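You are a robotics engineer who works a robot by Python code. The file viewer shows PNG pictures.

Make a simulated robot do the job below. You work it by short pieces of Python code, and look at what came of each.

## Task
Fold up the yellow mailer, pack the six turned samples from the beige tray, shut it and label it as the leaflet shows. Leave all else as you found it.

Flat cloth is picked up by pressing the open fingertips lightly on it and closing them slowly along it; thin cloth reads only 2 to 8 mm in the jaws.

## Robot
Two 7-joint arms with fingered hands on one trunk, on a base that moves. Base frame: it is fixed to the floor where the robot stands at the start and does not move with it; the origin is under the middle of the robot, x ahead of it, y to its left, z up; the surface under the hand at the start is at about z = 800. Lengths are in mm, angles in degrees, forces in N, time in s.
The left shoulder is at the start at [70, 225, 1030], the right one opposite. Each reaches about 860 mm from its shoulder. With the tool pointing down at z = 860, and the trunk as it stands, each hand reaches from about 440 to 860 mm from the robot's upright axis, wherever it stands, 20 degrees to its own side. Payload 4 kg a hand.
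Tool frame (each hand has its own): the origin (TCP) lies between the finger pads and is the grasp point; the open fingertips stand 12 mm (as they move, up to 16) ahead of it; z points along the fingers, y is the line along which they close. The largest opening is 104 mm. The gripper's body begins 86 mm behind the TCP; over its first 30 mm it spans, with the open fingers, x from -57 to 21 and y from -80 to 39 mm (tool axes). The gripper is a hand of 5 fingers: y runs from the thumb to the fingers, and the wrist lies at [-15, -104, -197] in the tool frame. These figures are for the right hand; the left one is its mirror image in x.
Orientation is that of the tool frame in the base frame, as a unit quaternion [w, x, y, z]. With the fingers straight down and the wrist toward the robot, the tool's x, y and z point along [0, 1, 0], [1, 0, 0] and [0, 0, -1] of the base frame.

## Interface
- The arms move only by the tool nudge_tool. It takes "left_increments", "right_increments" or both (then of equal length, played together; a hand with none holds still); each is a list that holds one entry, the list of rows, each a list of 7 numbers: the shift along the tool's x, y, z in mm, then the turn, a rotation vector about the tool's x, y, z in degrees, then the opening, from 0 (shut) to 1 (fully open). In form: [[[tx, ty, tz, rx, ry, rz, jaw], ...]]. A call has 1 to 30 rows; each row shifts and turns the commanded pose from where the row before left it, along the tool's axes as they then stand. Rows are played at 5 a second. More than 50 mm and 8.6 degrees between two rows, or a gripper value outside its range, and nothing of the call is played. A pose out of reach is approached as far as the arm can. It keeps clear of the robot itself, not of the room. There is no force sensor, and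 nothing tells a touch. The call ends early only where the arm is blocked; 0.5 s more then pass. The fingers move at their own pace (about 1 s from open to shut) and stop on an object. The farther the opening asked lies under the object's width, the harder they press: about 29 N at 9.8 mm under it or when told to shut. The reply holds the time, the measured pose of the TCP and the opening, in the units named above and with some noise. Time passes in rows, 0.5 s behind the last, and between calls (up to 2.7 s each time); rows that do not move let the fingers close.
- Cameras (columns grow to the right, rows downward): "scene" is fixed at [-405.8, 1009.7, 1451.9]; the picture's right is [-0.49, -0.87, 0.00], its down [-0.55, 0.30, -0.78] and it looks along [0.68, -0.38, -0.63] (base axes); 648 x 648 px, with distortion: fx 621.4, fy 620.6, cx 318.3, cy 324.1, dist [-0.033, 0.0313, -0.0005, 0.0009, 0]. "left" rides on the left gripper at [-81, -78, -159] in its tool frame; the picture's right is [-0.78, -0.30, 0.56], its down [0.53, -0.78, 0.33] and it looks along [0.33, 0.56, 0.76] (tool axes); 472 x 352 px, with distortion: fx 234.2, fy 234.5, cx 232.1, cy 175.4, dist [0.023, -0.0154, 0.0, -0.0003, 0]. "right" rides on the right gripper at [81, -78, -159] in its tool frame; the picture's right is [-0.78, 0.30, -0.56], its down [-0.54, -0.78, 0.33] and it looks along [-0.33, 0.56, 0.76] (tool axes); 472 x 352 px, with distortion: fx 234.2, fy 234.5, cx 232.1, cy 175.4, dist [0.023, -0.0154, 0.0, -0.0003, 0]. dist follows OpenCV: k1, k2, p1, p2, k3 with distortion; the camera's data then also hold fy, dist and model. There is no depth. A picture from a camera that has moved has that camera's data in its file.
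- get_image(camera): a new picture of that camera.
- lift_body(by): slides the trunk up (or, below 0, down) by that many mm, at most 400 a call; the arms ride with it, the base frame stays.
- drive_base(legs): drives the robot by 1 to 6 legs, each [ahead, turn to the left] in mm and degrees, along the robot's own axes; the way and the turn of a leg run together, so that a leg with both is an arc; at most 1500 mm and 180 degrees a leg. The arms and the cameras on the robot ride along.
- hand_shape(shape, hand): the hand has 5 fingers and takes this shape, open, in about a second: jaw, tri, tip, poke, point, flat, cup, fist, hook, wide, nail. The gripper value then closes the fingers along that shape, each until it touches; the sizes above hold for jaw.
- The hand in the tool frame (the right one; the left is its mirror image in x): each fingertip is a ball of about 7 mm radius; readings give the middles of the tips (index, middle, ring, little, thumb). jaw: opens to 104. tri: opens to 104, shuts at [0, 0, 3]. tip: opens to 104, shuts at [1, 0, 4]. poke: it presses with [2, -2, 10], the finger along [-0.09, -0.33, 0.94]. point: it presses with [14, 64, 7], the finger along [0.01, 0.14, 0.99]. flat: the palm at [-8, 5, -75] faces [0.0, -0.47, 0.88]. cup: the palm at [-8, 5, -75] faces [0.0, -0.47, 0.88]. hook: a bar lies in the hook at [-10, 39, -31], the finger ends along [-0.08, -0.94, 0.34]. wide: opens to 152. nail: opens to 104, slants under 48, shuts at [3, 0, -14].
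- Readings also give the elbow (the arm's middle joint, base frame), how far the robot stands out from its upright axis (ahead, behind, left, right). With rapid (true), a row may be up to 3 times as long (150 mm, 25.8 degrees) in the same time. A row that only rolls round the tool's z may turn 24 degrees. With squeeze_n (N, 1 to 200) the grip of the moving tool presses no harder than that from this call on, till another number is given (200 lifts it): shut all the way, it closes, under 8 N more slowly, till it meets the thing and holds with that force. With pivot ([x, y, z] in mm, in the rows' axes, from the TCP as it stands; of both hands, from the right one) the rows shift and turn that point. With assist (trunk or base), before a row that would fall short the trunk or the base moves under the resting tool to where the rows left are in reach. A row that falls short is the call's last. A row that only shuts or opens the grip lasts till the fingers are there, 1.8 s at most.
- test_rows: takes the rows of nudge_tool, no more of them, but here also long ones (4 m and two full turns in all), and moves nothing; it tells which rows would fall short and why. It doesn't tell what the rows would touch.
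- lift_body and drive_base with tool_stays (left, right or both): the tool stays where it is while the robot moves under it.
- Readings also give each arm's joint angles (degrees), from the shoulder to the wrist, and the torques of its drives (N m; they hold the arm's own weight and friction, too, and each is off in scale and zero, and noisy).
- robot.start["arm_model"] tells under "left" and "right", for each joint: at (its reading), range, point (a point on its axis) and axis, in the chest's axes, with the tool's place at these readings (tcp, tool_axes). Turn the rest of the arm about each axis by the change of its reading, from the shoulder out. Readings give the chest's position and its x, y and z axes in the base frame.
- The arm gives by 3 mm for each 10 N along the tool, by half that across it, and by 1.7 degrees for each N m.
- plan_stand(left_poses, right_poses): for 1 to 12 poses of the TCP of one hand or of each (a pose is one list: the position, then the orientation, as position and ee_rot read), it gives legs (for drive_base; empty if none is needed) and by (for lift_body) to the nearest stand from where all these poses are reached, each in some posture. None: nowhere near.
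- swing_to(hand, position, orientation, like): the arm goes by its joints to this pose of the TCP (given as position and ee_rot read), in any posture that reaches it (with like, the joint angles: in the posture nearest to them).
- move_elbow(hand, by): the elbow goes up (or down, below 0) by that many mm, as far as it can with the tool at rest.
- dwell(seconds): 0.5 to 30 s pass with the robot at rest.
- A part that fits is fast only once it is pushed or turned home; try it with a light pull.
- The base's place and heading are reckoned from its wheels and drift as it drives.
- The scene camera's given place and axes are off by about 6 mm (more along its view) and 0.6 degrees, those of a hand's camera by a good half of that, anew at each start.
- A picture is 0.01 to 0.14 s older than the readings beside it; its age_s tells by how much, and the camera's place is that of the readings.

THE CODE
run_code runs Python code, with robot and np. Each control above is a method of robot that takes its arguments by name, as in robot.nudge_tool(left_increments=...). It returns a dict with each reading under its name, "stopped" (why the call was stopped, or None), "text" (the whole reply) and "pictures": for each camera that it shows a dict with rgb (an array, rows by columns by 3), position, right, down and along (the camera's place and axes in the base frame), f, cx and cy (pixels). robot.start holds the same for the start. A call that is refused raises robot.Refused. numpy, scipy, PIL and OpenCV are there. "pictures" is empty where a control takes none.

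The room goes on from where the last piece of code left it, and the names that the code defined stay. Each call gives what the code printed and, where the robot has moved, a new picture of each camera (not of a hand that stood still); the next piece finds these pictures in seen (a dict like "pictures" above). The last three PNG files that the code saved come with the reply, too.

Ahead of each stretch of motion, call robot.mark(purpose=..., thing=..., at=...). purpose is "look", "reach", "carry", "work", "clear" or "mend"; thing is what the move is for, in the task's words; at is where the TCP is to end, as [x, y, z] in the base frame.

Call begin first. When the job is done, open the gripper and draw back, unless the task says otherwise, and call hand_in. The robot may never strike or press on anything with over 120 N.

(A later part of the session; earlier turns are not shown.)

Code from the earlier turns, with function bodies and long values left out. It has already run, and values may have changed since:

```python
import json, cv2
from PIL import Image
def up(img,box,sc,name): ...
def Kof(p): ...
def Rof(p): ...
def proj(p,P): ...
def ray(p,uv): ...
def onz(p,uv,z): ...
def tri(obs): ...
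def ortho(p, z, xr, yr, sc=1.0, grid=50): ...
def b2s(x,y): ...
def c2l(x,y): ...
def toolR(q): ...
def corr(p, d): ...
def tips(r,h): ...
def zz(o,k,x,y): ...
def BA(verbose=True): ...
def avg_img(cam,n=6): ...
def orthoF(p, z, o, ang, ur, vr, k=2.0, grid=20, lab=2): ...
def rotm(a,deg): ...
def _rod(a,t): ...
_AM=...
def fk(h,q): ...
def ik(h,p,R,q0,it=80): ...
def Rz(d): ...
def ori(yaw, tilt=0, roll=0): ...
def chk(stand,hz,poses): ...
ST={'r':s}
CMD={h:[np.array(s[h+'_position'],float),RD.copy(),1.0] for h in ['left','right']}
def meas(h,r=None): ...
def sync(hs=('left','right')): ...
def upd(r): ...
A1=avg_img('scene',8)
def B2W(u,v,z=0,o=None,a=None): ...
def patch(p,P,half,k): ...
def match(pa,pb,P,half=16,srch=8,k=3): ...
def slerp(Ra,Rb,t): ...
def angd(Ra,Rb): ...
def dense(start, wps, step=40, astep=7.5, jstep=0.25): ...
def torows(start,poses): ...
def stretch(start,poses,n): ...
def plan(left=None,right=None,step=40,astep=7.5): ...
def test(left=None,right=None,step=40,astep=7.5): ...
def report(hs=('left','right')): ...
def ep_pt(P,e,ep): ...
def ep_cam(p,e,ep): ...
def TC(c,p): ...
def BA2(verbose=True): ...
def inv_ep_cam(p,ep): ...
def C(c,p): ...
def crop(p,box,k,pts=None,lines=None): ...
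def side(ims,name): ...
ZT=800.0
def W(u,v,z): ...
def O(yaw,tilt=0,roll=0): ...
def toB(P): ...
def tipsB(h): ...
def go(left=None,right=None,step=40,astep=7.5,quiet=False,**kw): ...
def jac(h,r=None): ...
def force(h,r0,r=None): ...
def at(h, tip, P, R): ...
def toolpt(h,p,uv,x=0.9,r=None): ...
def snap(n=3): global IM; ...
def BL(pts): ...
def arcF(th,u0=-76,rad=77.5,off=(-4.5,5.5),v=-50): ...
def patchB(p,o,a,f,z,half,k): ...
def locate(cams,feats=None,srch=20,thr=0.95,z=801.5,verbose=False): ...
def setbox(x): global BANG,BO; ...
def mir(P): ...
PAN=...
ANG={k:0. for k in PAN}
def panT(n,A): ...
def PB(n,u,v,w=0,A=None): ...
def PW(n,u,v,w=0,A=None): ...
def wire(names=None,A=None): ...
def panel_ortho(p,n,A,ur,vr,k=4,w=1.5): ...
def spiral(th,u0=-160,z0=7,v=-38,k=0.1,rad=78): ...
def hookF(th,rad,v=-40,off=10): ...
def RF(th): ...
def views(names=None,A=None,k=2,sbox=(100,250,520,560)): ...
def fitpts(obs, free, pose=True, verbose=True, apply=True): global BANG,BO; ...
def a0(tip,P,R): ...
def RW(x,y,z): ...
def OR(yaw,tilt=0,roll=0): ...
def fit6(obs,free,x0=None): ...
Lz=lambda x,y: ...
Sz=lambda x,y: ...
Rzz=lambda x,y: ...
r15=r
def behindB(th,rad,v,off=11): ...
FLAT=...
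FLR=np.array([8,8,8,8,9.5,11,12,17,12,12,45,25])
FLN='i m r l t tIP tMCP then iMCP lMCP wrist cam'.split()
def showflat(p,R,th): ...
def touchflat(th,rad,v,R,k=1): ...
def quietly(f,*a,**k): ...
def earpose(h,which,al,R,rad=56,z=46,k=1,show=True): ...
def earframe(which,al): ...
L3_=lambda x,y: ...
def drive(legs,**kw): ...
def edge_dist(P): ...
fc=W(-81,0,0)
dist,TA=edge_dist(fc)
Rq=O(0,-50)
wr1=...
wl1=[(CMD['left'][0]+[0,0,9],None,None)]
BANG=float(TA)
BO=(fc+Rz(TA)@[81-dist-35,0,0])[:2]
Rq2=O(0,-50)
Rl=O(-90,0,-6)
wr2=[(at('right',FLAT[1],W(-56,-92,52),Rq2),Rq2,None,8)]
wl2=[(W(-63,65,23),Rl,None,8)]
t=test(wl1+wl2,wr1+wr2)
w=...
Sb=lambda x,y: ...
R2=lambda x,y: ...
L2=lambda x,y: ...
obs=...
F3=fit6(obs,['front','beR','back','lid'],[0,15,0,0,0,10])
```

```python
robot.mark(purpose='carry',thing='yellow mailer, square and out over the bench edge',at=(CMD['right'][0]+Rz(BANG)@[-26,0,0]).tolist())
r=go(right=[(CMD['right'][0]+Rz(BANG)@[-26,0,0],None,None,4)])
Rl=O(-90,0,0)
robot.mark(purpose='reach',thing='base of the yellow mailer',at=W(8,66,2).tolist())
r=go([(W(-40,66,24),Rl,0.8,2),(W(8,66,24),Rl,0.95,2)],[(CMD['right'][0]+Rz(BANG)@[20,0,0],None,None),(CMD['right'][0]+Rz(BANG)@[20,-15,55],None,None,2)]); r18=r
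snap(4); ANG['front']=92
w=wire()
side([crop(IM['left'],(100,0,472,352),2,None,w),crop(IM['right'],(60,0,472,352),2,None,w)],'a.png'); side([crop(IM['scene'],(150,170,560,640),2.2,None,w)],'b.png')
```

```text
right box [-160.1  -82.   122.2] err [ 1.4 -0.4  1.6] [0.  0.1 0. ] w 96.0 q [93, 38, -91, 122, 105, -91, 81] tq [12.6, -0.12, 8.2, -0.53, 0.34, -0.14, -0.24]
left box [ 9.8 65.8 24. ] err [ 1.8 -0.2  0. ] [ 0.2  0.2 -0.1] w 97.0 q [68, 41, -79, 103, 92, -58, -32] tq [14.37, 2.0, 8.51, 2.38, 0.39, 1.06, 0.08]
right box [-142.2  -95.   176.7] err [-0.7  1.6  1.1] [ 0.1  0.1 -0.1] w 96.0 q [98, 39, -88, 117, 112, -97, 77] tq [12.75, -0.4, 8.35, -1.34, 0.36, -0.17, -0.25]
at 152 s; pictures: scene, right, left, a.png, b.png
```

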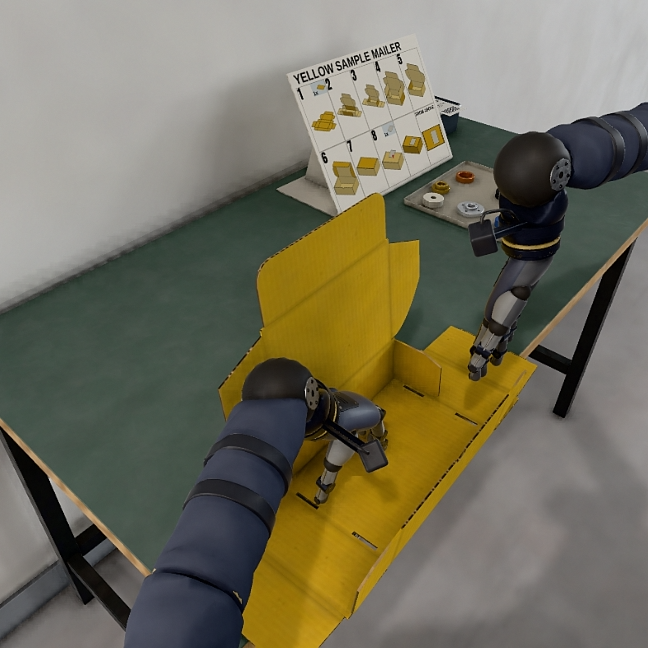

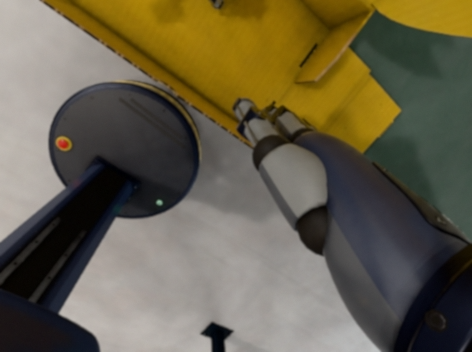

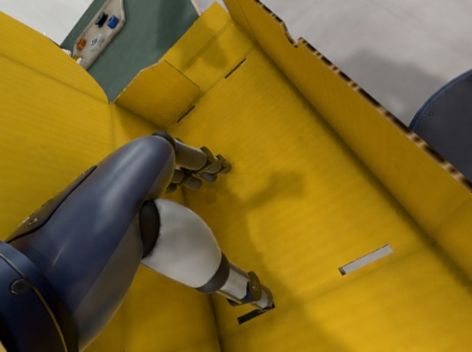

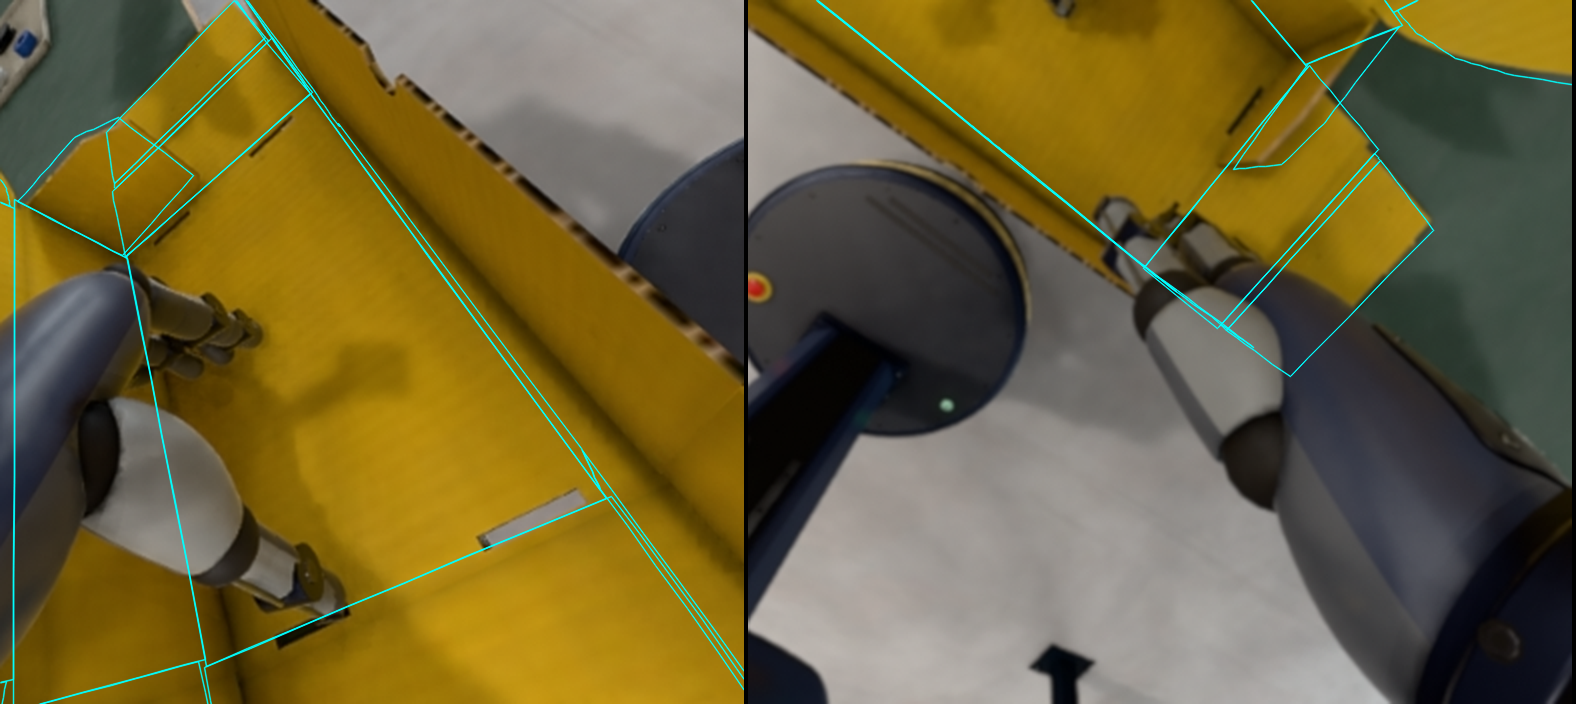

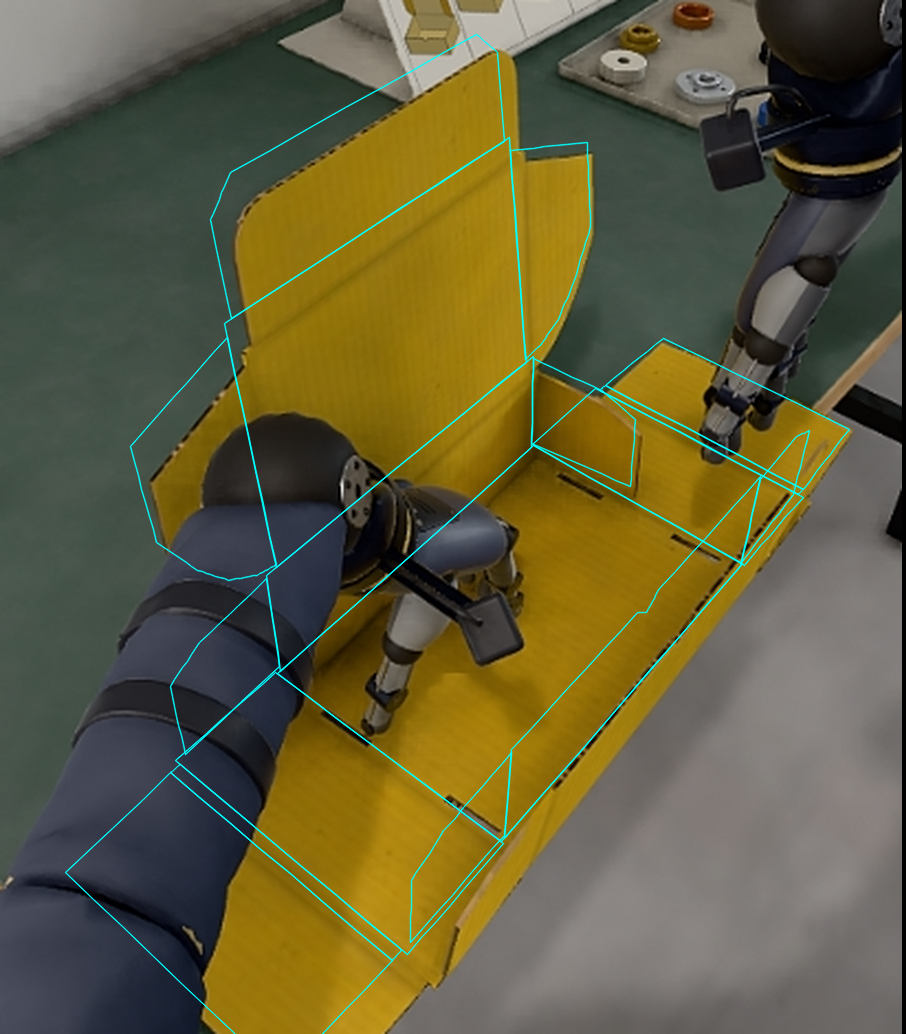

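```python
os_=[('scene','inR',76,-289,1.5,Sb(666,342)),('scene','inR',-76,-289,1.5,Sb(851,432)),('scene','base',44,-121,1.5,Sb(580,487)),('scene','base',-43,-121,1.5,Sb(696,548)),('scene','base',-43,121,1.5,Sb(474,814)),('scene','base',44,121,1.5,Sb(346,729)),('scene','front',-159,125,0,Sb(556,787)),('scene','beR',142,-202,0,Sb(639,435)),('scene','back',160,-118,1.5,Sb(531,363)),('scene','duR',289,-186,1.5,Sb(591,156)),('scene','duL',289,186,1.5,Sb(151,483)),('scene','feR',-141,-202,0,Sb(828,441))]
ol_=[('left','base',-43,121,1.5,L2(531,518)),('left','base',-43,-121,1.5,L2(271,137)),('left','base',60,121,1.5,L2(277,644)),('left','front',-159,11,0,L2(402,78)),('left','front',-159,-11,0,L2(367,46))]
or_=[('right','base',44,-121,1.5,R2(1245,110)),('right','inR',76,-289,1.5,R2(1431,222)),('right','outR',82.5,-206.5,1.5,R2(1376,138))]
ANG['front']=80
fitpts(os_,['front','beR','back','lid','feR'],apply=False);fitpts(ol_,['front'],apply=False);fitpts(or_,[],apply=False)
fitpts(os_+ol_+or_,['front','beR','back','lid','feR'])
print(edge_dist(W(-81,0,0)),BANG,tipsB('left').round())
```

```text
shift [-14.4   5.8] turn 2.15 {'front': 85.2, 'beR': 91.1, 'back': 84.2, 'lid': -3.2, 'feR': 2.5} res [-2.2, 0.7, 0.4, -0.2, -0.7, 0.0, -0.5, 0.5, 0.4, 0.4, 0.9, -1.0, 0.1, -0.1, -0.4, -0.4, 0.4, 5.4, 1.0, -0.8, -0.3, -0.5, -0.2, 0.5]
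shift [-11.    6.2] turn 2.61 {'front': 84.6} res [-0.1, 0.6, 0.2, 0.7, 0.5, -0.8, -0.4, -0.9, 0.3, 0.6]
shift [-11.4   5. ] turn 2.81 {} res [1.3, -0.2, 0.1, -1.3, -2.7, 1.6]
shift [-11.9   5.9] turn 2.41 {'front': 85.2, 'beR': 89.4, 'back': 86.2, 'lid': -5.2, 'feR': 0.1} res [-4.2, -0.1, -1.8, -1.3, -2.4, -0.8, -2.4, -0.6, -0.8, -0.6, -0.3, -1.7, -1.2, -1.3, -0.3, -0.2, 0.1, 5.3, 0.3, -1.0, -0.1, 0.0, -0.2, 0.4, 0.6, 0.0, 1.1, -0.1, 0.8, -1.7, -0.1, -1.1, 0.6, 0.3, 0.3, 0.4, -1.4, -0.0, -3.9, 2.7]
(np.float64(-46.87722210476015), np.float64(19.998625064279352)) 22.40870558848407 [[ 16.   5.  20.]
 [ 33.   3.  20.]
 [ 49.   1.  24.]
 [ 65.   3.  42.]
 [ 27. 116.  22.]]
at 152 s; pictures: none, as the robot has not moved
```

```python
def earframe(which,al):
    su,sv=which; a=np.radians(al)
    Cc=np.array([su*(85. if su>0 else 82.),sv*125.,0]); d=np.array([-su*np.sin(a),sv*np.cos(a),0]); n=np.array([su*np.cos(a),sv*np.sin(a),0])
    return Cc,d,n
we=[]
for al,y,tl,rad,k in [(-12,50,-40,60,1),(10,48,-38,60,1),(35,46,-35,60,1),(60,45,-33,48,0),(85,43,-33,48,0),(105,40,-33,48,0),(121,38,-33,50,0),(138,38,-33,52,0)]:
    R=O(y,tl); we.append((earpose('right',(-1,-1),al,R,k=k,rad=rad,z=45 if k else 52,show=al<20),R,None))
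wb=[]
for al,y in [(118,38),(95,41),(68,44)]:
    R=O(y,-33); wb.append((earpose('right',(-1,-1),al,R,k=0,rad=50,z=52,show=False),R,None))
R=we[0][1]
pre=[(we[0][0]+Rz(BANG)@[3,0,58],R,None),(we[0][0]+Rz(BANG)@[-3,0,25],R,None)]
wl=[(W(12,57,20),O(-90),0.95),(W(12,57,1),O(-90),0.95,3)]
t=test(wl,pre+we[:1])
if 'fall short' not in t['text']:
    robot.mark(purpose='reach',thing='front right corner flap of the yellow mailer',at=we[0][0].tolist())
    r=go(wl,pre+we[:1],step=35); print(force('left',r18),tipsB('left').round())
    robot.mark(purpose='work',thing='front right corner flap of the yellow mailer',at=we[-1][0].tolist())
    r=go(right=we[1:],step=22); print(tipsB('right').round())
    snap(2); i1=crop(IM['right'],(100,20,340,260),3,None,wire(['feR','base'],A={'feR':135}))
    robot.mark(purpose='clear',thing='front right corner flap of the yellow mailer',at=wb[-1][0].tolist())
    r=go(right=wb,step=22)
    snap(3); ANG.update(feR=90,front=86)
    w=wire(['beR','feR','base','back','front'])
    side([i1,crop(IM['right'],(100,20,340,260),3,None,w)],'a.png'); side([crop(IM['scene'],(350,290,570,480),4,None,w),crop(IM['left'],(100,0,300,200),3.5,None,w)],'b.png')
```

```text
-12 by r r 78.0 i(-140,-167,54) m(-120,-178,45) l(-98,-222,78) t(-177,-157,100) then(-180,-197,181) lMCP(-119,-236,154) wrist(-144,-214,316) cam(-220,-156,271)
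10 by r r 83.0 i(-108,-175,54) m(-88,-187,45) l(-69,-232,77) t(-146,-165,99) then(-153,-207,179) lMCP(-92,-248,152) wrist(-120,-229,315) cam(-193,-167,269)
10 rows: every row is in reach
left fingertips at the last pose, as now bent (base frame): [[-9.0, 691.0, 796.0], [8.0, 696.0, 796.0], [23.0, 702.0, 800.0], [37.0, 709.0, 818.0], [-45.0, 796.0, 799.0]]
right fingertips at the last pose, as now bent (base frame): [[-77.0, 481.0, 857.0], [-53.0, 479.0, 847.0], [-36.0, 464.0, 855.0], [-15.0, 453.0, 879.0], [-109.0, 475.0, 900.0]]
left box [13.4 57.  13.1] err [ 1.4  0.  12.1] [-1.8 -0.7 -0.3] w 95.0 q [65, 42, -80, 105, 88, -53, -30] tq [5.68, 1.69, -0.71, -0.65, -0.83, -1.04, -0.05]
right box [-184.8 -241.8  101.9] err [ 0.8 -1.   3.2] [-0.2 -0.1  0. ] w 96.0 q [86, 66, -87, 139, 89, -94, 18] tq [9.12, 0.59, 7.48, 0.08, 0.25, -0.07, -0.21]
[ -0.2  -2.  -24.3] [[  8.   1.  11.]
 [ 23.   2.  11.]
 [ 41.   1.  15.]
 [ 55.   2.  33.]
 [ 14. 115.   9.]]
right box [-102.1 -158.5   87. ] err [ 2.1 -0.4  1.5] [-0.4  0.  -0.5] w 0.1 q [86, 49, -88, 125, 85, -88, 34] tq [11.62, 0.26, 8.57, 0.36, 0.31, 0.42, -0.28]
[[ -34.  -93.   55.]
 [ -20. -110.   43.]
 [  -6. -127.   54.]
 [  -3. -152.   75.]
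 [ -71.  -82.   96.]]
right box [ -94.5 -223.    86.8] err [1.5 1.3 1.3] [-0.3 -0.5 -0. ] w 0.1 q [85, 59, -86, 124, 86, -87, 16] tq [10.97, 0.74, 8.39, 0.6, 0.12, 0.14, -0.18]
at 165 s; pictures: scene, right, left, a.png, b.png
```

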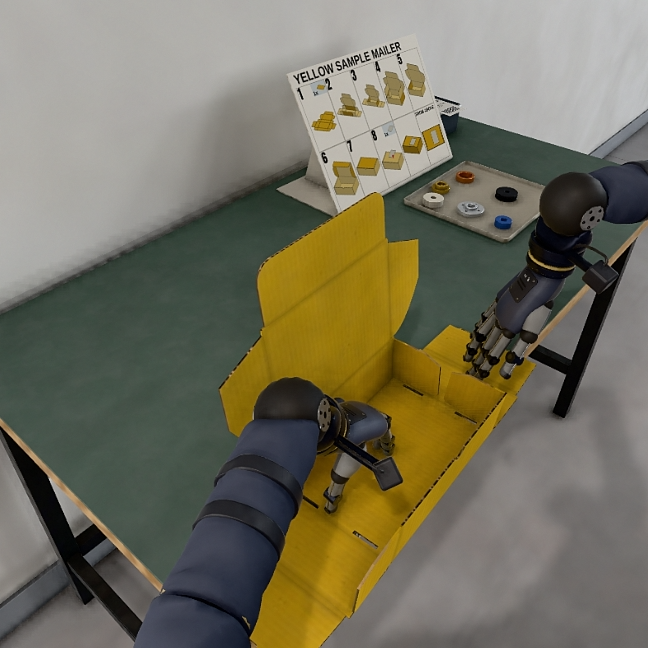

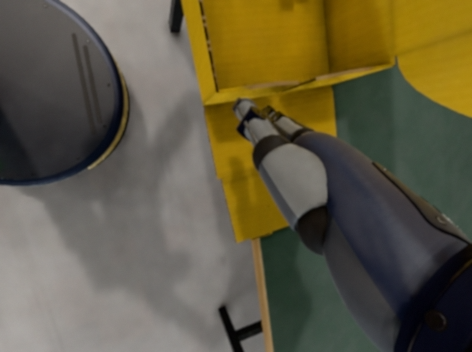

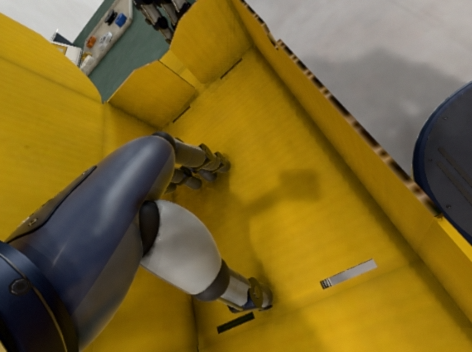

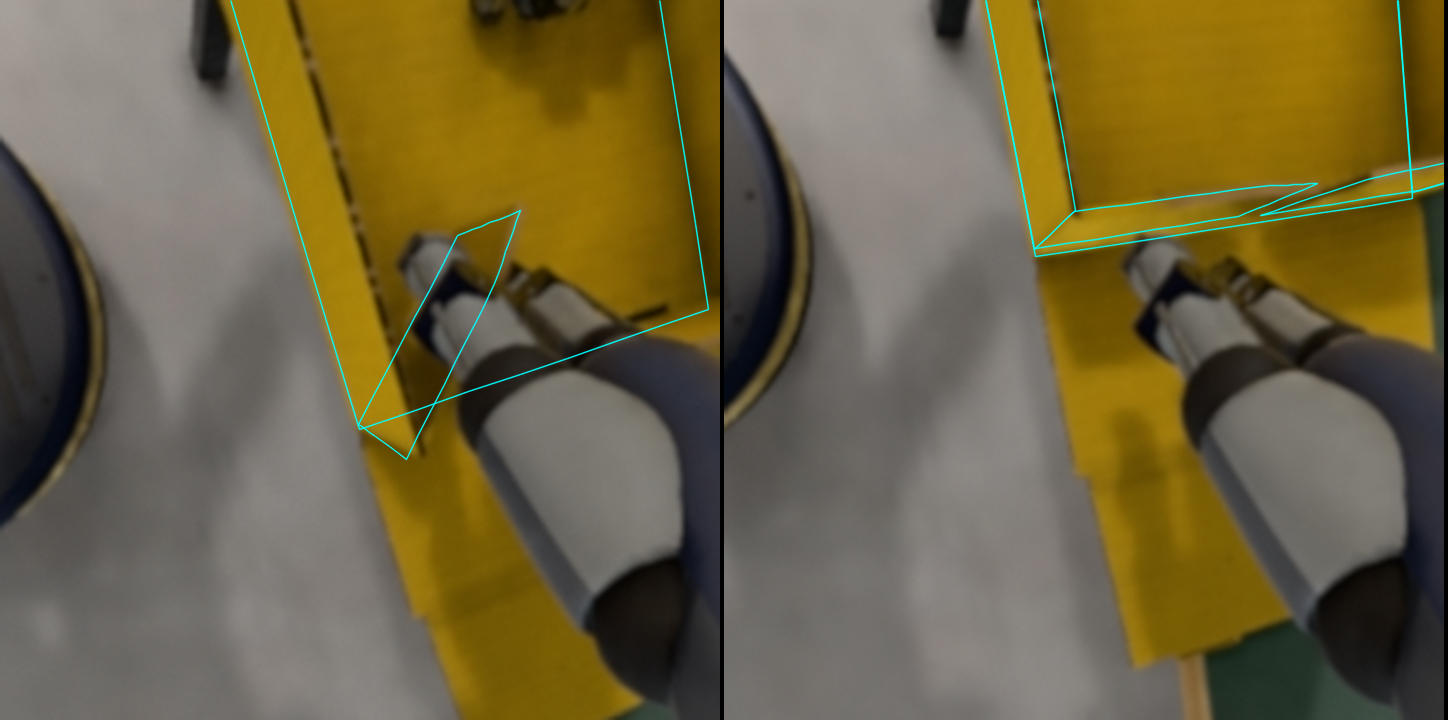

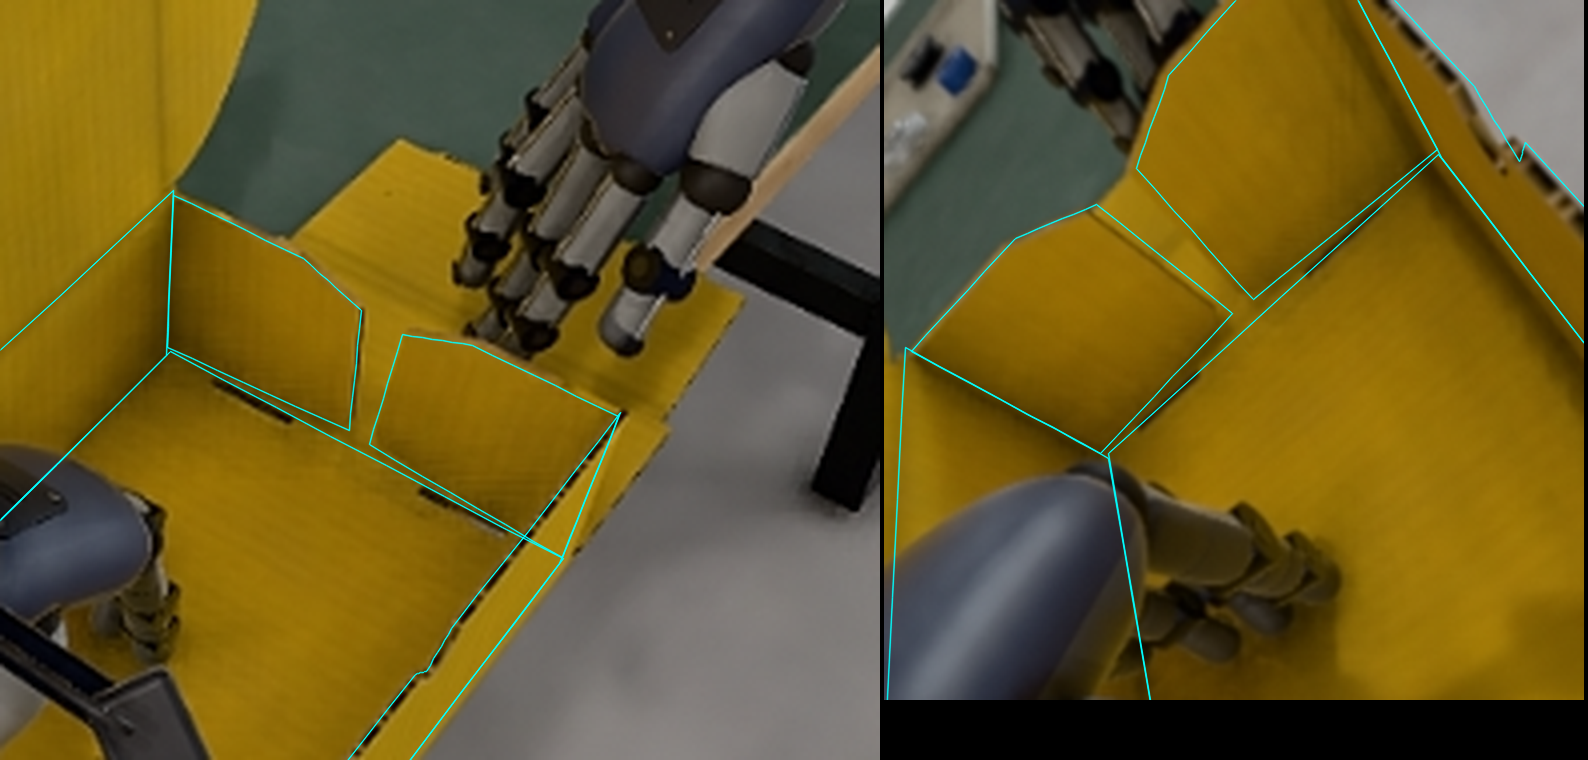

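```python
import inspect
for k,v in PAN.items(): print(k,v)
print(FLAT,FLR,FLN)
snap()
side([crop(IM['scene'],(0,0,648,648),1.5,lines=wire())],'a.png')
side([crop(IM['left'],(0,0,472,352),1.8,lines=wire()),crop(IM['right'],(0,0,472,352),1.8,lines=wire())],'b.png')
report()
print(ST['r']['text'])
```

```text
base (None, None, None, [(-81, -127.5), (81, -127.5), (81, 127.5), (-81, 127.5)])
front ('base', (-81, 0), (0, 1), [(-81, -125), (-81, 125), (-159, 125), (-159, 11), (-149, 0), (-159, -11), (-159, -125)])
back ('base', (81, 0), (0, -1), [(81, -125), (81, 125), (160, 125), (160, -125)])
lid ('back', (160, 0), (0, -1), [(160, -117), (160, 117), (320, 117), (320, -117)])
tuck ('lid', (320, 0), (0, -1), [(320, -112), (320, 112), (375, 112), (392, 95), (392, -95), (375, -112)])
feL ('front', (0, 125), (1, 0), [(-84, 125), (-84, 202), (-141, 202), (-153, 178), (-157, 125)])
beL ('back', (0, 125), (1, 0), [(85, 125), (85, 202), (142, 202), (154, 178), (158, 125)])
outL ('base', (0, 127.5), (1, 0), [(-82.5, 127.5), (82.5, 127.5), (82.5, 206.5), (-82.5, 206.5)])
spL ('outL', (0, 206.5), (1, 0), [(-79, 206.5), (79, 206.5), (79, 213.5), (-79, 213.5)])
inL ('spL', (0, 213.5), (1, 0), [(-79, 213.5), (79, 213.5), (76, 289), (-76, 289)])
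duL ('lid', (0, 117), (1, 0), [(162, 117), (312, 117), (289, 186), (229, 186), (196, 167), (176, 150), (165, 131)])
feR ('front', (0, -125), (-1, 0), [(-84, -125), (-84, -202), (-141, -202), (-153, -178), (-157, -125)])
beR ('back', (0, -125), (-1, 0), [(85, -125), (85, -202), (142, -202), (154, -178), (158, -125)])
outR ('base', (0, -127.5), (-1, 0), [(-82.5, -127.5), (82.5, -127.5), (82.5, -206.5), (-82.5, -206.5)])
spR ('outR', (0, -206.5), (-1, 0), [(-79, -206.5), (79, -206.5), (79, -213.5), (-79, -213.5)])
inR ('spR', (0, -213.5), (-1, 0), [(-79, -213.5), (79, -213.5), (76, -289), (-76, -289)])
duR ('lid', (0, -117), (-1, 0), [(162, -117), (312, -117), (289, -186), (229, -186), (196, -167), (176, -150), (165, -131)])
[[  12.1   94.3  -21.3]
 [ -10.4  103.6  -16.8]
 [ -33.1   91.9  -18. ]
 [ -54.8   67.7  -29.6]
 [  47.1   52.9  -45.7]
 [  40.    29.   -58. ]
 [  32.     2.   -73. ]
 [  24.   -25.   -87. ]
 [  10.    15.   -64. ]
 [ -48.     0.   -72. ]
 [ -15.  -104.  -197. ]
 [  81.   -78.  -159. ]] [ 8.   8.   8.   8.   9.5 11.  12.  17.  12.  12.  45.  25. ] ['i', 'm', 'r', 'l', 't', 'tIP', 'tMCP', 'then', 'iMCP', 'lMCP', 'wrist', 'cam']
left box [13.9 56.9 12.5] err [ 1.9 -0.1 11.5] [-1.4 -0.7 -0.3] w 91.3 q [66, 42, -80, 106, 89, -54, -29] tq [5.7, 1.05, -0.67, 0.03, -0.61, -0.99, -0.01]
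right box [ -94.5 -223.    86.8] err [1.5 1.3 1.3] [-0.3 -0.5 -0. ] w 0.1 q [85, 59, -86, 124, 86, -87, 16] tq [10.97, 0.74, 8.39, 0.6, 0.12, 0.14, -0.18]
clock: 160.0
left_position: [-22.4, 742.9, 812.5]
left_ee_rot: [0.011, 0.981, 0.192, 0.008]
left_gripper_width: 91.3
left_shape: jaw
left_fingertips: [[-5.5, 56.4, 4.1], [11.3, 57.4, 4.0], [27.7, 55.5, -0.1], [42.4, 55.0, -17.8], [0.6, -56.0, 2.5]]
left_joint angles: [66.0, 42.2, -79.8, 105.5, 88.6, -53.8, -29.3]
left_joint torques: [5.7, 1.05, -0.67, 0.03, -0.61, -0.99, -0.01]
left_elbow: [-283.0, 1052.5, 1019.3]
right_position: [-15.9, 442.8, 886.8]
right_ee_rot: [-0.053, 0.198, 0.939, -0.278]
right_gripper_width: 0.1
right_shape: flat
right_fingertips: [[11.7, 97.1, -25.3], [-11.1, 103.1, -15.0], [-33.3, 98.2, -24.8], [-54.7, 75.6, -35.3], [41.8, 55.0, -46.7]]
right_joint angles: [84.6, 59.1, -86.4, 124.2, 85.7, -86.9, 16.1]
right_joint torques: [10.97, 0.74, 8.39, 0.6, 0.12, 0.14, -0.18]
right_elbow: [-56.5, 149.1, 1103.0]
right joints allow a turn about the tool's z of: [160.0, -180.0]
trunk travel left (down, up): [-617.0, 323.0]
robot x, y, heading: [-449.1, 548.0, 17.4]
stands out: [527.0, 270.0, 503.0, 562.0]
chest position: [-450.2, 549.4, 1121.0]
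chest axes: [[0.9544, 0.2985, 0.0021], [-0.2985, 0.9544, -0.0007], [-0.0022, 0.0, 1.0]]
at 167 s; pictures: a.png, b.png
```

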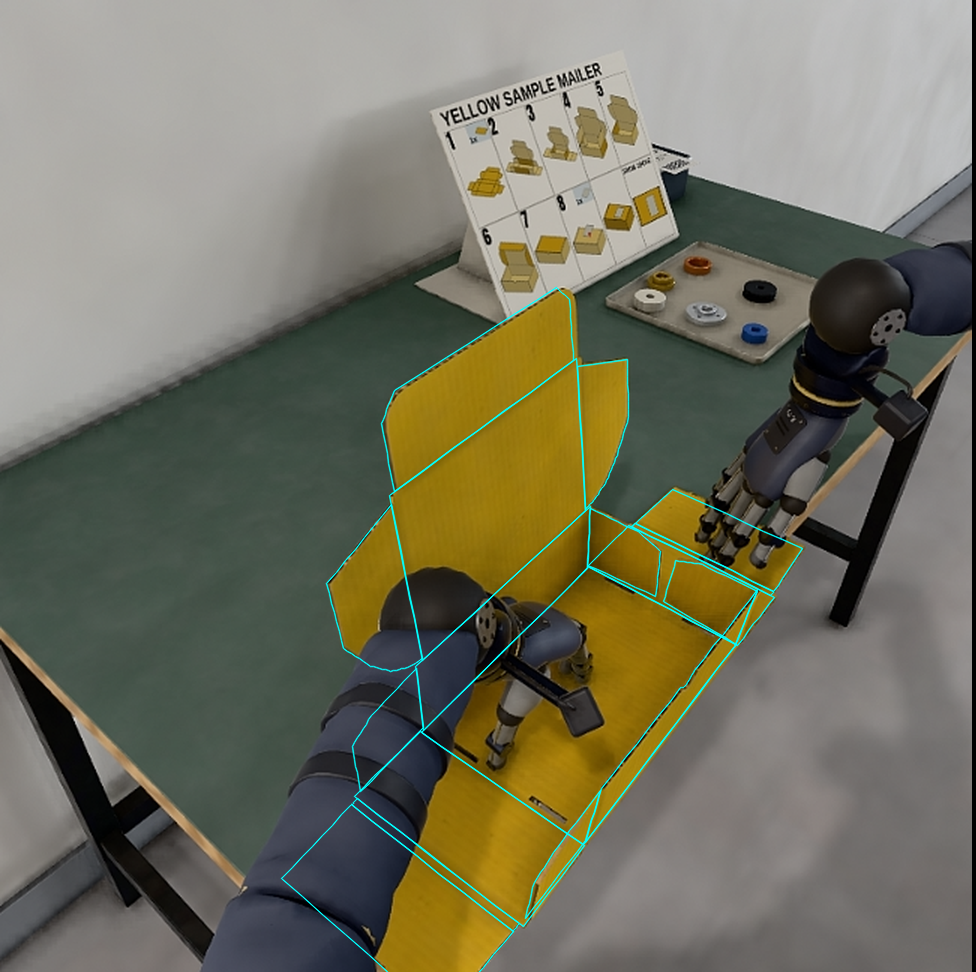

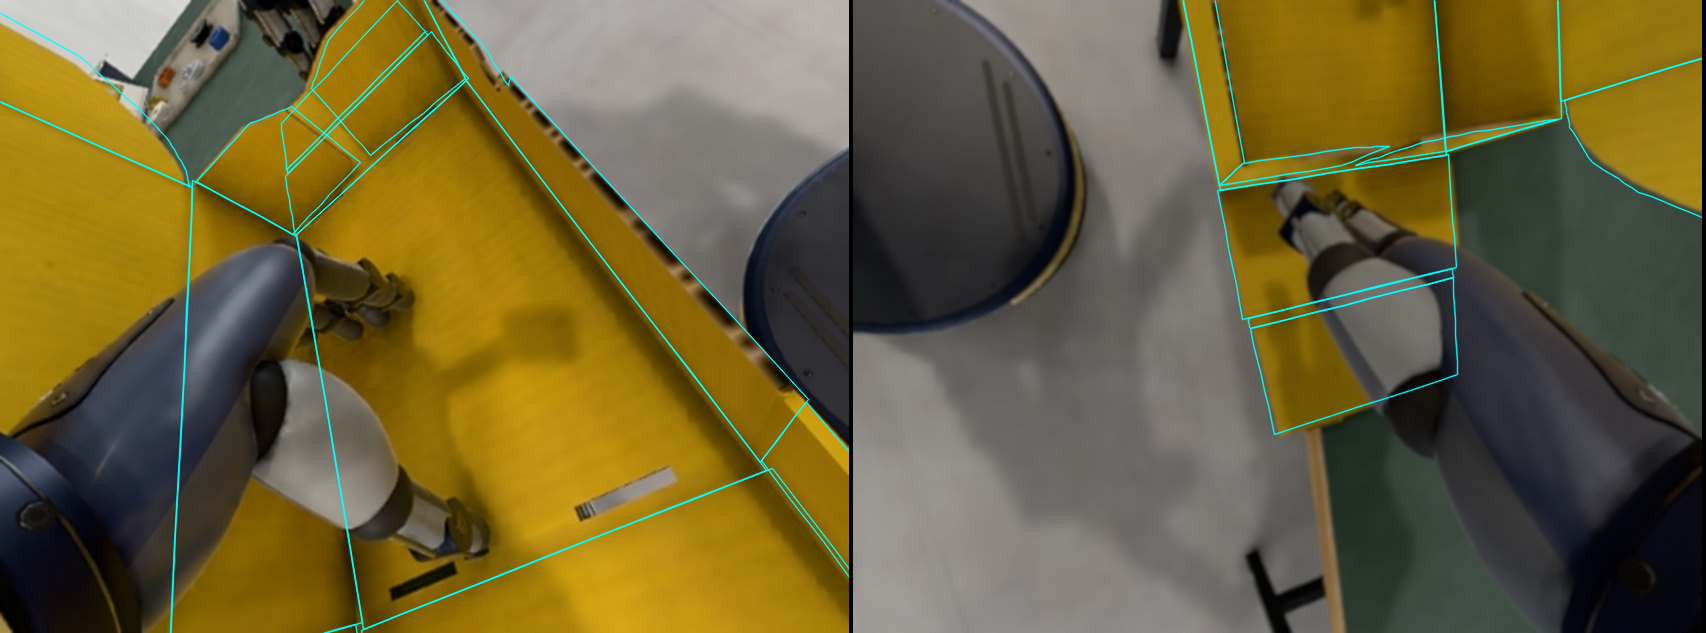

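```python
p=IM['right']
us=np.arange(20,-130,-0.25); vs=np.arange(-110,-400,-0.25); U,V=np.meshgrid(us,vs,indexing='ij')
def boxortho(p,ur,vr,z,k=4,grid=20):
    us=np.arange(ur[1],ur[0],-1/k); vs=np.arange(vr[1],vr[0],-1/k); U,V=np.meshgrid(us,vs,indexing='ij')
    P=np.c_[U.ravel(),V.ravel(),np.full(U.size,z)]@Rz(BANG).T+[BO[0],BO[1],ZT]
    uv=proj(p,P).astype(np.float32)
    a=cv2.remap(p['rgb'],uv[:,0].reshape(U.shape),uv[:,1].reshape(U.shape),cv2.INTER_CUBIC)
    if grid:
        for u in np.arange(np.ceil(ur[0]/grid)*grid,ur[1],grid):
            y=int((ur[1]-u)*k); cv2.putText(a,str(int(u)),(0,y+4),0,0.4,(255,0,0),1)
            for v in np.arange(np.ceil(vr[0]/grid)*grid,vr[1],grid):
                cv2.circle(a,(int((vr[1]-v)*k),y),1,(255,0,0),-1)
        for v in np.arange(np.ceil(vr[0]/grid)*grid,vr[1],grid):
            cv2.putText(a,str(int(v)),(int((vr[1]-v)*k)-14,10),0,0.35,(255,0,0),1)
    return a
Image.fromarray(np.vstack([boxortho(IM['right'],(-130,20),(-400,-100),1),boxortho(IM['scene'],(-130,20),(-500,-200),0)])).save('a.png')
for v in (-150,-200,-290,-350): print(v,edge_dist(W(-82.5,v,0)))
print(_AM['right']['rng'])
```

```text
-150 (np.float64(-42.06817971190446), np.float64(19.998625064279352))
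-200 (np.float64(-39.96560785740135), np.float64(19.998625064279352))
-290 (np.float64(-36.180978519295785), np.float64(19.998625064279352))
-350 (np.float64(-33.65789229389205), np.float64(19.998625064279352))
[[ -66.  170.]
 [ -23.  147.]
 [-147.  147.]
 [   2.  144.]
 [-164.  164.]
 [-115.  115.]
 [-172.  172.]]
at 167 s; pictures: a.png
```

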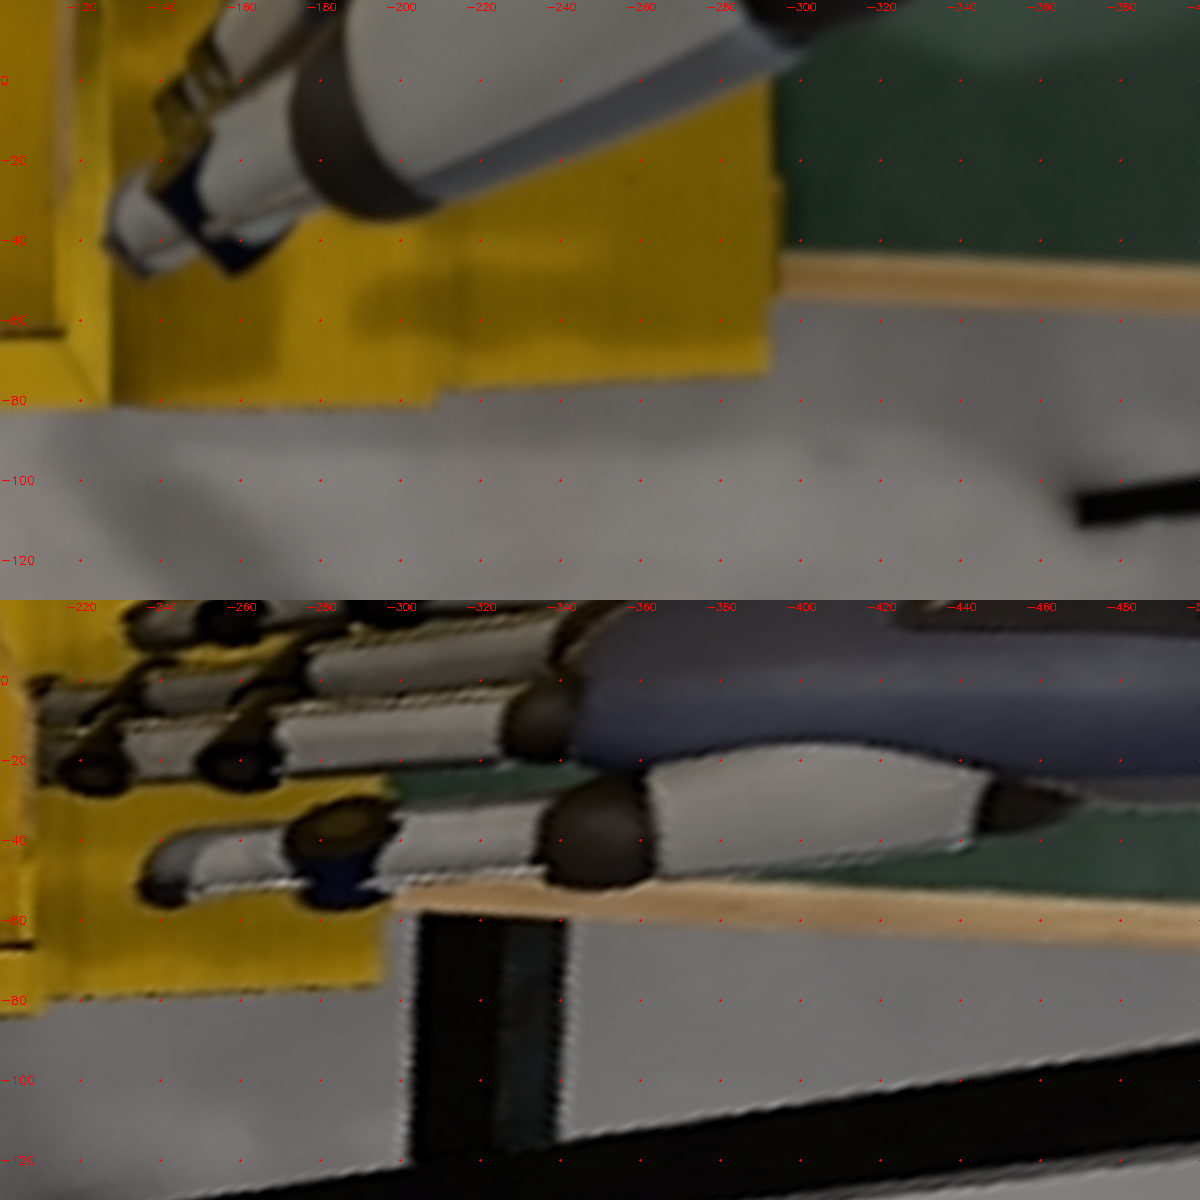

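```python
def simik(h,wps,q0=None,start=None,show=True,dz=0):
    r=ST['r']; Rc=np.array(r['chest axes']).T; pc=np.array(r['chest position'])+[0,0,dz]
    q=np.array(q0 if q0 is not None else r[h+'_joint angles'],float)
    cur=start or CMD[h]
    for w in wps:
        for p,R,j in dense(cur,[w],40,12): q,e=ik(h,Rc.T@(p-pc),Rc.T@R,q,it=40)
        cur=[p,R,j]; P=fk(h,q)[2]@Rc.T+pc
        if show: print('tcp',toB(p).round().tolist(),'e',round(e,1),'q',q.round().astype(int).tolist(),'elb',toB(P[3]).round().tolist(),'wr',toB(P[5]).round().tolist(),'sw',round(np.linalg.norm(P[5]-P[1])))
    return q
r=ST['r']; Rc=np.array(r['chest axes']).T; pc=np.array(r['chest position'])
pp,RR,P,A=fk('right',r['right_joint angles']); print(pp@Rc.T+pc, r['right_position'], toB(P@Rc.T+pc).round())
def sidepose(h,th,rho,u,R,k=1,show=True):
    sv=-1 if h=='right' else 1; F=FLAT*([1,1,1] if h=='right' else [-1,1,1]); t=np.radians(th)
    Cc=np.array([0,sv*127.5,1.5]); d=np.array([0,sv*np.cos(t),np.sin(t)]); n=np.array([0,sv*np.sin(t),-np.cos(t)])
    p=at(h,F[k],W(*(Cc+rho*d+9.5*n+[u,0,0])),R); P=toB(p+F@R.T)-Cc; dn=P@n-FLR-1.5; rr=P@d
    ok=(P[:,0]+FLR*0.6>-82.5)&(rr<168)
    j=np.argmin(np.where(ok,dn,1e3)); p=p-dn[j]*(Rz(BANG)@n); P=toB(p+F@R.T)
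    if show: print(th,'by',FLN[j],'r',rr[j].round(),' '.join(f'{a}({q[0]:.0f},{q[1]:.0f},{q[2]:.0f})' for a,q in zip(FLN,P) if a in('i','m','r','l','t','then','lMCP','cam')))
    return p
def mt(h,P,R): return at(h,FLAT[1]*([1,1,1] if h=='right' else [-1,1,1]),W(*P),R)
Ra=O(40,20)
wa=[(mt('right',(-100,-195,45),O(42,-8)),O(42,-8),None),(mt('right',(-108,-196,-14),Ra),Ra,None),(mt('right',(-63,-190,-14),Ra),Ra,None)]
for w in wa: print(toB(w[0]+FLAT@w[1].T).round().astype(int).tolist())
wb=[]
for th,rho,u,y,t in [(0,62,-63,40,20),(20,62,-62,41,20),(40,62,-50,45,20),(60,62,-35,50,20),(75,62,-25,54,20),(89,62,-20,58,20)]:
    R=O(y,t); wb.append((sidepose('right',th,rho,u,R),R,None))
q=simik('right',wa+wb)
test(right=wa+wb)
```

```text
[-16.37546518 442.51901062 886.06636982] [-15.9, 442.8, 886.8] [[-399. -120.  321.]
 [-406. -189.  321.]
 [-363. -278.  317.]
 [-244. -478.  306.]
 [-177. -402.  306.]
 [ -72. -219.  309.]
 [ -69. -217.  254.]]
[[-121, -184, 51], [-100, -195, 45], [-93, -220, 48], [-95, -251, 63], [-173, -183, 81], [-184, -203, 96], [-197, -226, 115], [-210, -248, 132], [-174, -234, 104], [-145, -286, 114], [-231, -319, 252], [-280, -234, 211]]
[[-130, -185, -13], [-108, -196, -14], [-102, -221, -17], [-109, -255, -14], [-189, -189, -4], [-205, -212, -1], [-223, -237, 4], [-241, -263, 8], [-197, -244, 0], [-173, -300, 2], [-302, -365, 84], [-335, -267, 58]]
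[[-85, -179, -13], [-63, -190, -14], [-57, -215, -17], [-64, -249, -14], [-144, -183, -4], [-160, -206, -1], [-178, -231, 4], [-196, -257, 8], [-152, -238, 0], [-128, -294, 2], [-257, -359, 84], [-290, -261, 58]]
0 by i r 51.0 i(-85,-179,-8) m(-63,-190,-9) r(-57,-214,-12) l(-64,-248,-9) t(-144,-182,1) then(-196,-256,13) lMCP(-128,-293,7) cam(-290,-260,62)
20 by i r 53.0 i(-85,-180,11) m(-62,-191,10) r(-56,-215,7) l(-62,-249,9) t(-143,-185,19) then(-194,-260,32) lMCP(-125,-295,26) cam(-287,-265,81)
40 by i r 56.0 i(-73,-177,30) m(-50,-185,29) r(-42,-209,26) l(-46,-244,29) t(-131,-185,39) then(-177,-263,51) lMCP(-106,-294,46) cam(-270,-276,101)
60 by i r 60.0 i(-59,-166,48) m(-35,-172,47) r(-25,-195,44) l(-25,-230,47) t(-116,-179,57) then(-154,-261,69) lMCP(-81,-285,64) cam(-246,-281,119)
75 by i r 62.0 i(-49,-153,59) m(-25,-158,58) r(-13,-180,55) l(-11,-214,57) t(-105,-170,67) then(-138,-255,80) lMCP(-63,-274,74) cam(-228,-281,129)
89 by i r 63.0 i(-45,-138,64) m(-20,-141,63) r(-7,-163,60) l(-3,-197,63) t(-99,-160,73) then(-126,-246,85) lMCP(-50,-260,80) cam(-214,-279,135)
tcp [-185.0, -257.0, 43.0] e 22.8 q [61, 98, -82, 143, 73, -46, 3] elb [-458.0, -515.0, 337.0] wr [-223.0, -331.0, 249.0] sw 242
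tcp [-185.0, -247.0, -65.0] e 99.1 q [102, 105, -146, 131, 22, 4, 21] elb [-502.0, -504.0, 289.0] wr [-269.0, -379.0, 127.0] sw 304
tcp [-140.0, -241.0, -65.0] e 179.1 q [112, 102, -146, 131, 34, -1, 14] elb [-479.0, -510.0, 285.0] wr [-228.0, -373.0, 162.0] sw 301
tcp [-140.0, -240.0, -60.0] e 172.7 q [110, 101, -146, 132, 20, -1, 29] elb [-477.0, -510.0, 288.0] wr [-234.0, -369.0, 156.0] sw 299
tcp [-138.0, -243.0, -42.0] e 15.9 q [113, 96, -146, 129, 20, 1, 33] elb [-450.0, -516.0, 297.0] wr [-207.0, -375.0, 164.0] sw 314
tcp [-122.0, -243.0, -22.0] e 0.0 q [51, 92, -96, 128, -4, 4, 61] elb [-428.0, -519.0, 313.0] wr [-229.0, -370.0, 128.0] sw 319
tcp [-102.0, -236.0, -4.0] e 0.0 q [40, 90, -78, 126, -45, 11, 103] elb [-417.0, -520.0, 307.0] wr [-197.0, -372.0, 146.0] sw 328
tcp [-87.0, -226.0, 6.0] e 0.0 q [41, 87, -74, 124, -53, 17, 112] elb [-405.0, -519.0, 296.0] wr [-172.0, -368.0, 156.0] sw 337
tcp [-77.0, -213.0, 12.0] e 0.0 q [43, 84, -73, 122, -56, 22, 115] elb [-392.0, -518.0, 284.0] wr [-152.0, -362.0, 162.0] sw 345
16 rows: right hand would fall short: row 4, 13 (row 4: joint 4 at its end (1 is at the shoulder); short by 16.0 mm and 4.0 degrees; another posture of the arm reaches the last pose; with assist the robot looks for a place from which the rows are in reach)
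right fingertips at the last pose, as now bent (base frame): [[-1.0, 542.0, 870.0], [23.0, 548.0, 862.0], [43.0, 536.0, 869.0], [61.0, 508.0, 873.0], [-37.0, 502.0, 876.0]]
at 167 s; pictures: scene
```

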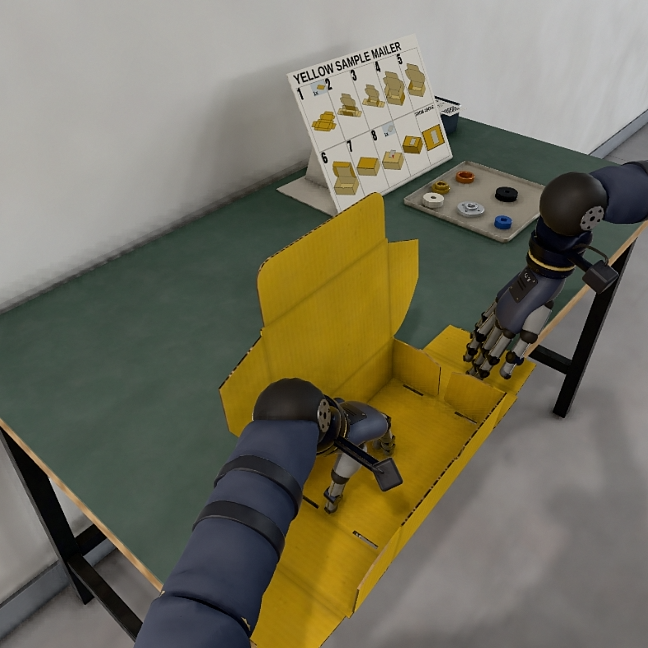

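```python
def tq(left=None,right=None,step=40,astep=7.5):
    D,n=plan(left,right,step,astep)
    if n>30: D={h:stretch(CMD[h],v,30) for h,v in D.items()}
    r=robot.test_rows(**{h+'_increments':[torows(CMD[h],v)] for h,v in D.items()})
    return n,[l for l in r['text'].split('\n') if 'fingertips' not in l]
for yaw,v0 in [(48,-200),(50,-230),(55,-230)]:
    Ra=O(yaw,20)
    wa=[(mt('right',(-62,v0-30,45),O(yaw,-8)),O(yaw,-8),None),(mt('right',(-102,v0-15,22),O(yaw,14)),O(yaw,14),None),(mt('right',(-102,v0-10,-14),Ra),Ra,None),(mt('right',(-66,v0,-14),Ra),Ra,None)]
    wb=[]
    for th,rho,u,y,t in [(0,-v0-127,-66,yaw,20),(20,68,-64,yaw,20),(40,64,-50,yaw,20),(60,62,-35,yaw+3,20),(75,62,-25,yaw+6,20),(89,62,-20,yaw+9,20)]:
        R=O(y,t); wb.append((sidepose('right',th,rho,u,R,show=False),R,None))
    print(yaw,v0,tq(right=wa+wb))
```

```text
48 -200 (16, ['right hand would fall short: row 9, 10 (row 9: joint 3, 5 at its end (1 is at the shoulder); short by 7.0 mm and 1.0 degrees; another posture of the arm reaches the last pose; with assist the robot looks for a place from which the rows are in reach)'])
50 -230 (17, ['right hand would fall short: row 10 (row 10: joint 3, 5 at its end (1 is at the shoulder); short by 35.0 mm and 0.0 degrees; another posture of the arm reaches the last pose; with assist the robot looks for a place from which the rows are in reach)'])
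55 -230 (17, ['right hand would fall short: row 10 (row 10: joint 3, 5 at its end (1 is at the shoulder); short by 32.0 mm and 0.0 degrees; another posture of the arm reaches the last pose; with assist the robot looks for a place from which the rows are in reach)'])
at 167 s; pictures: scene
```

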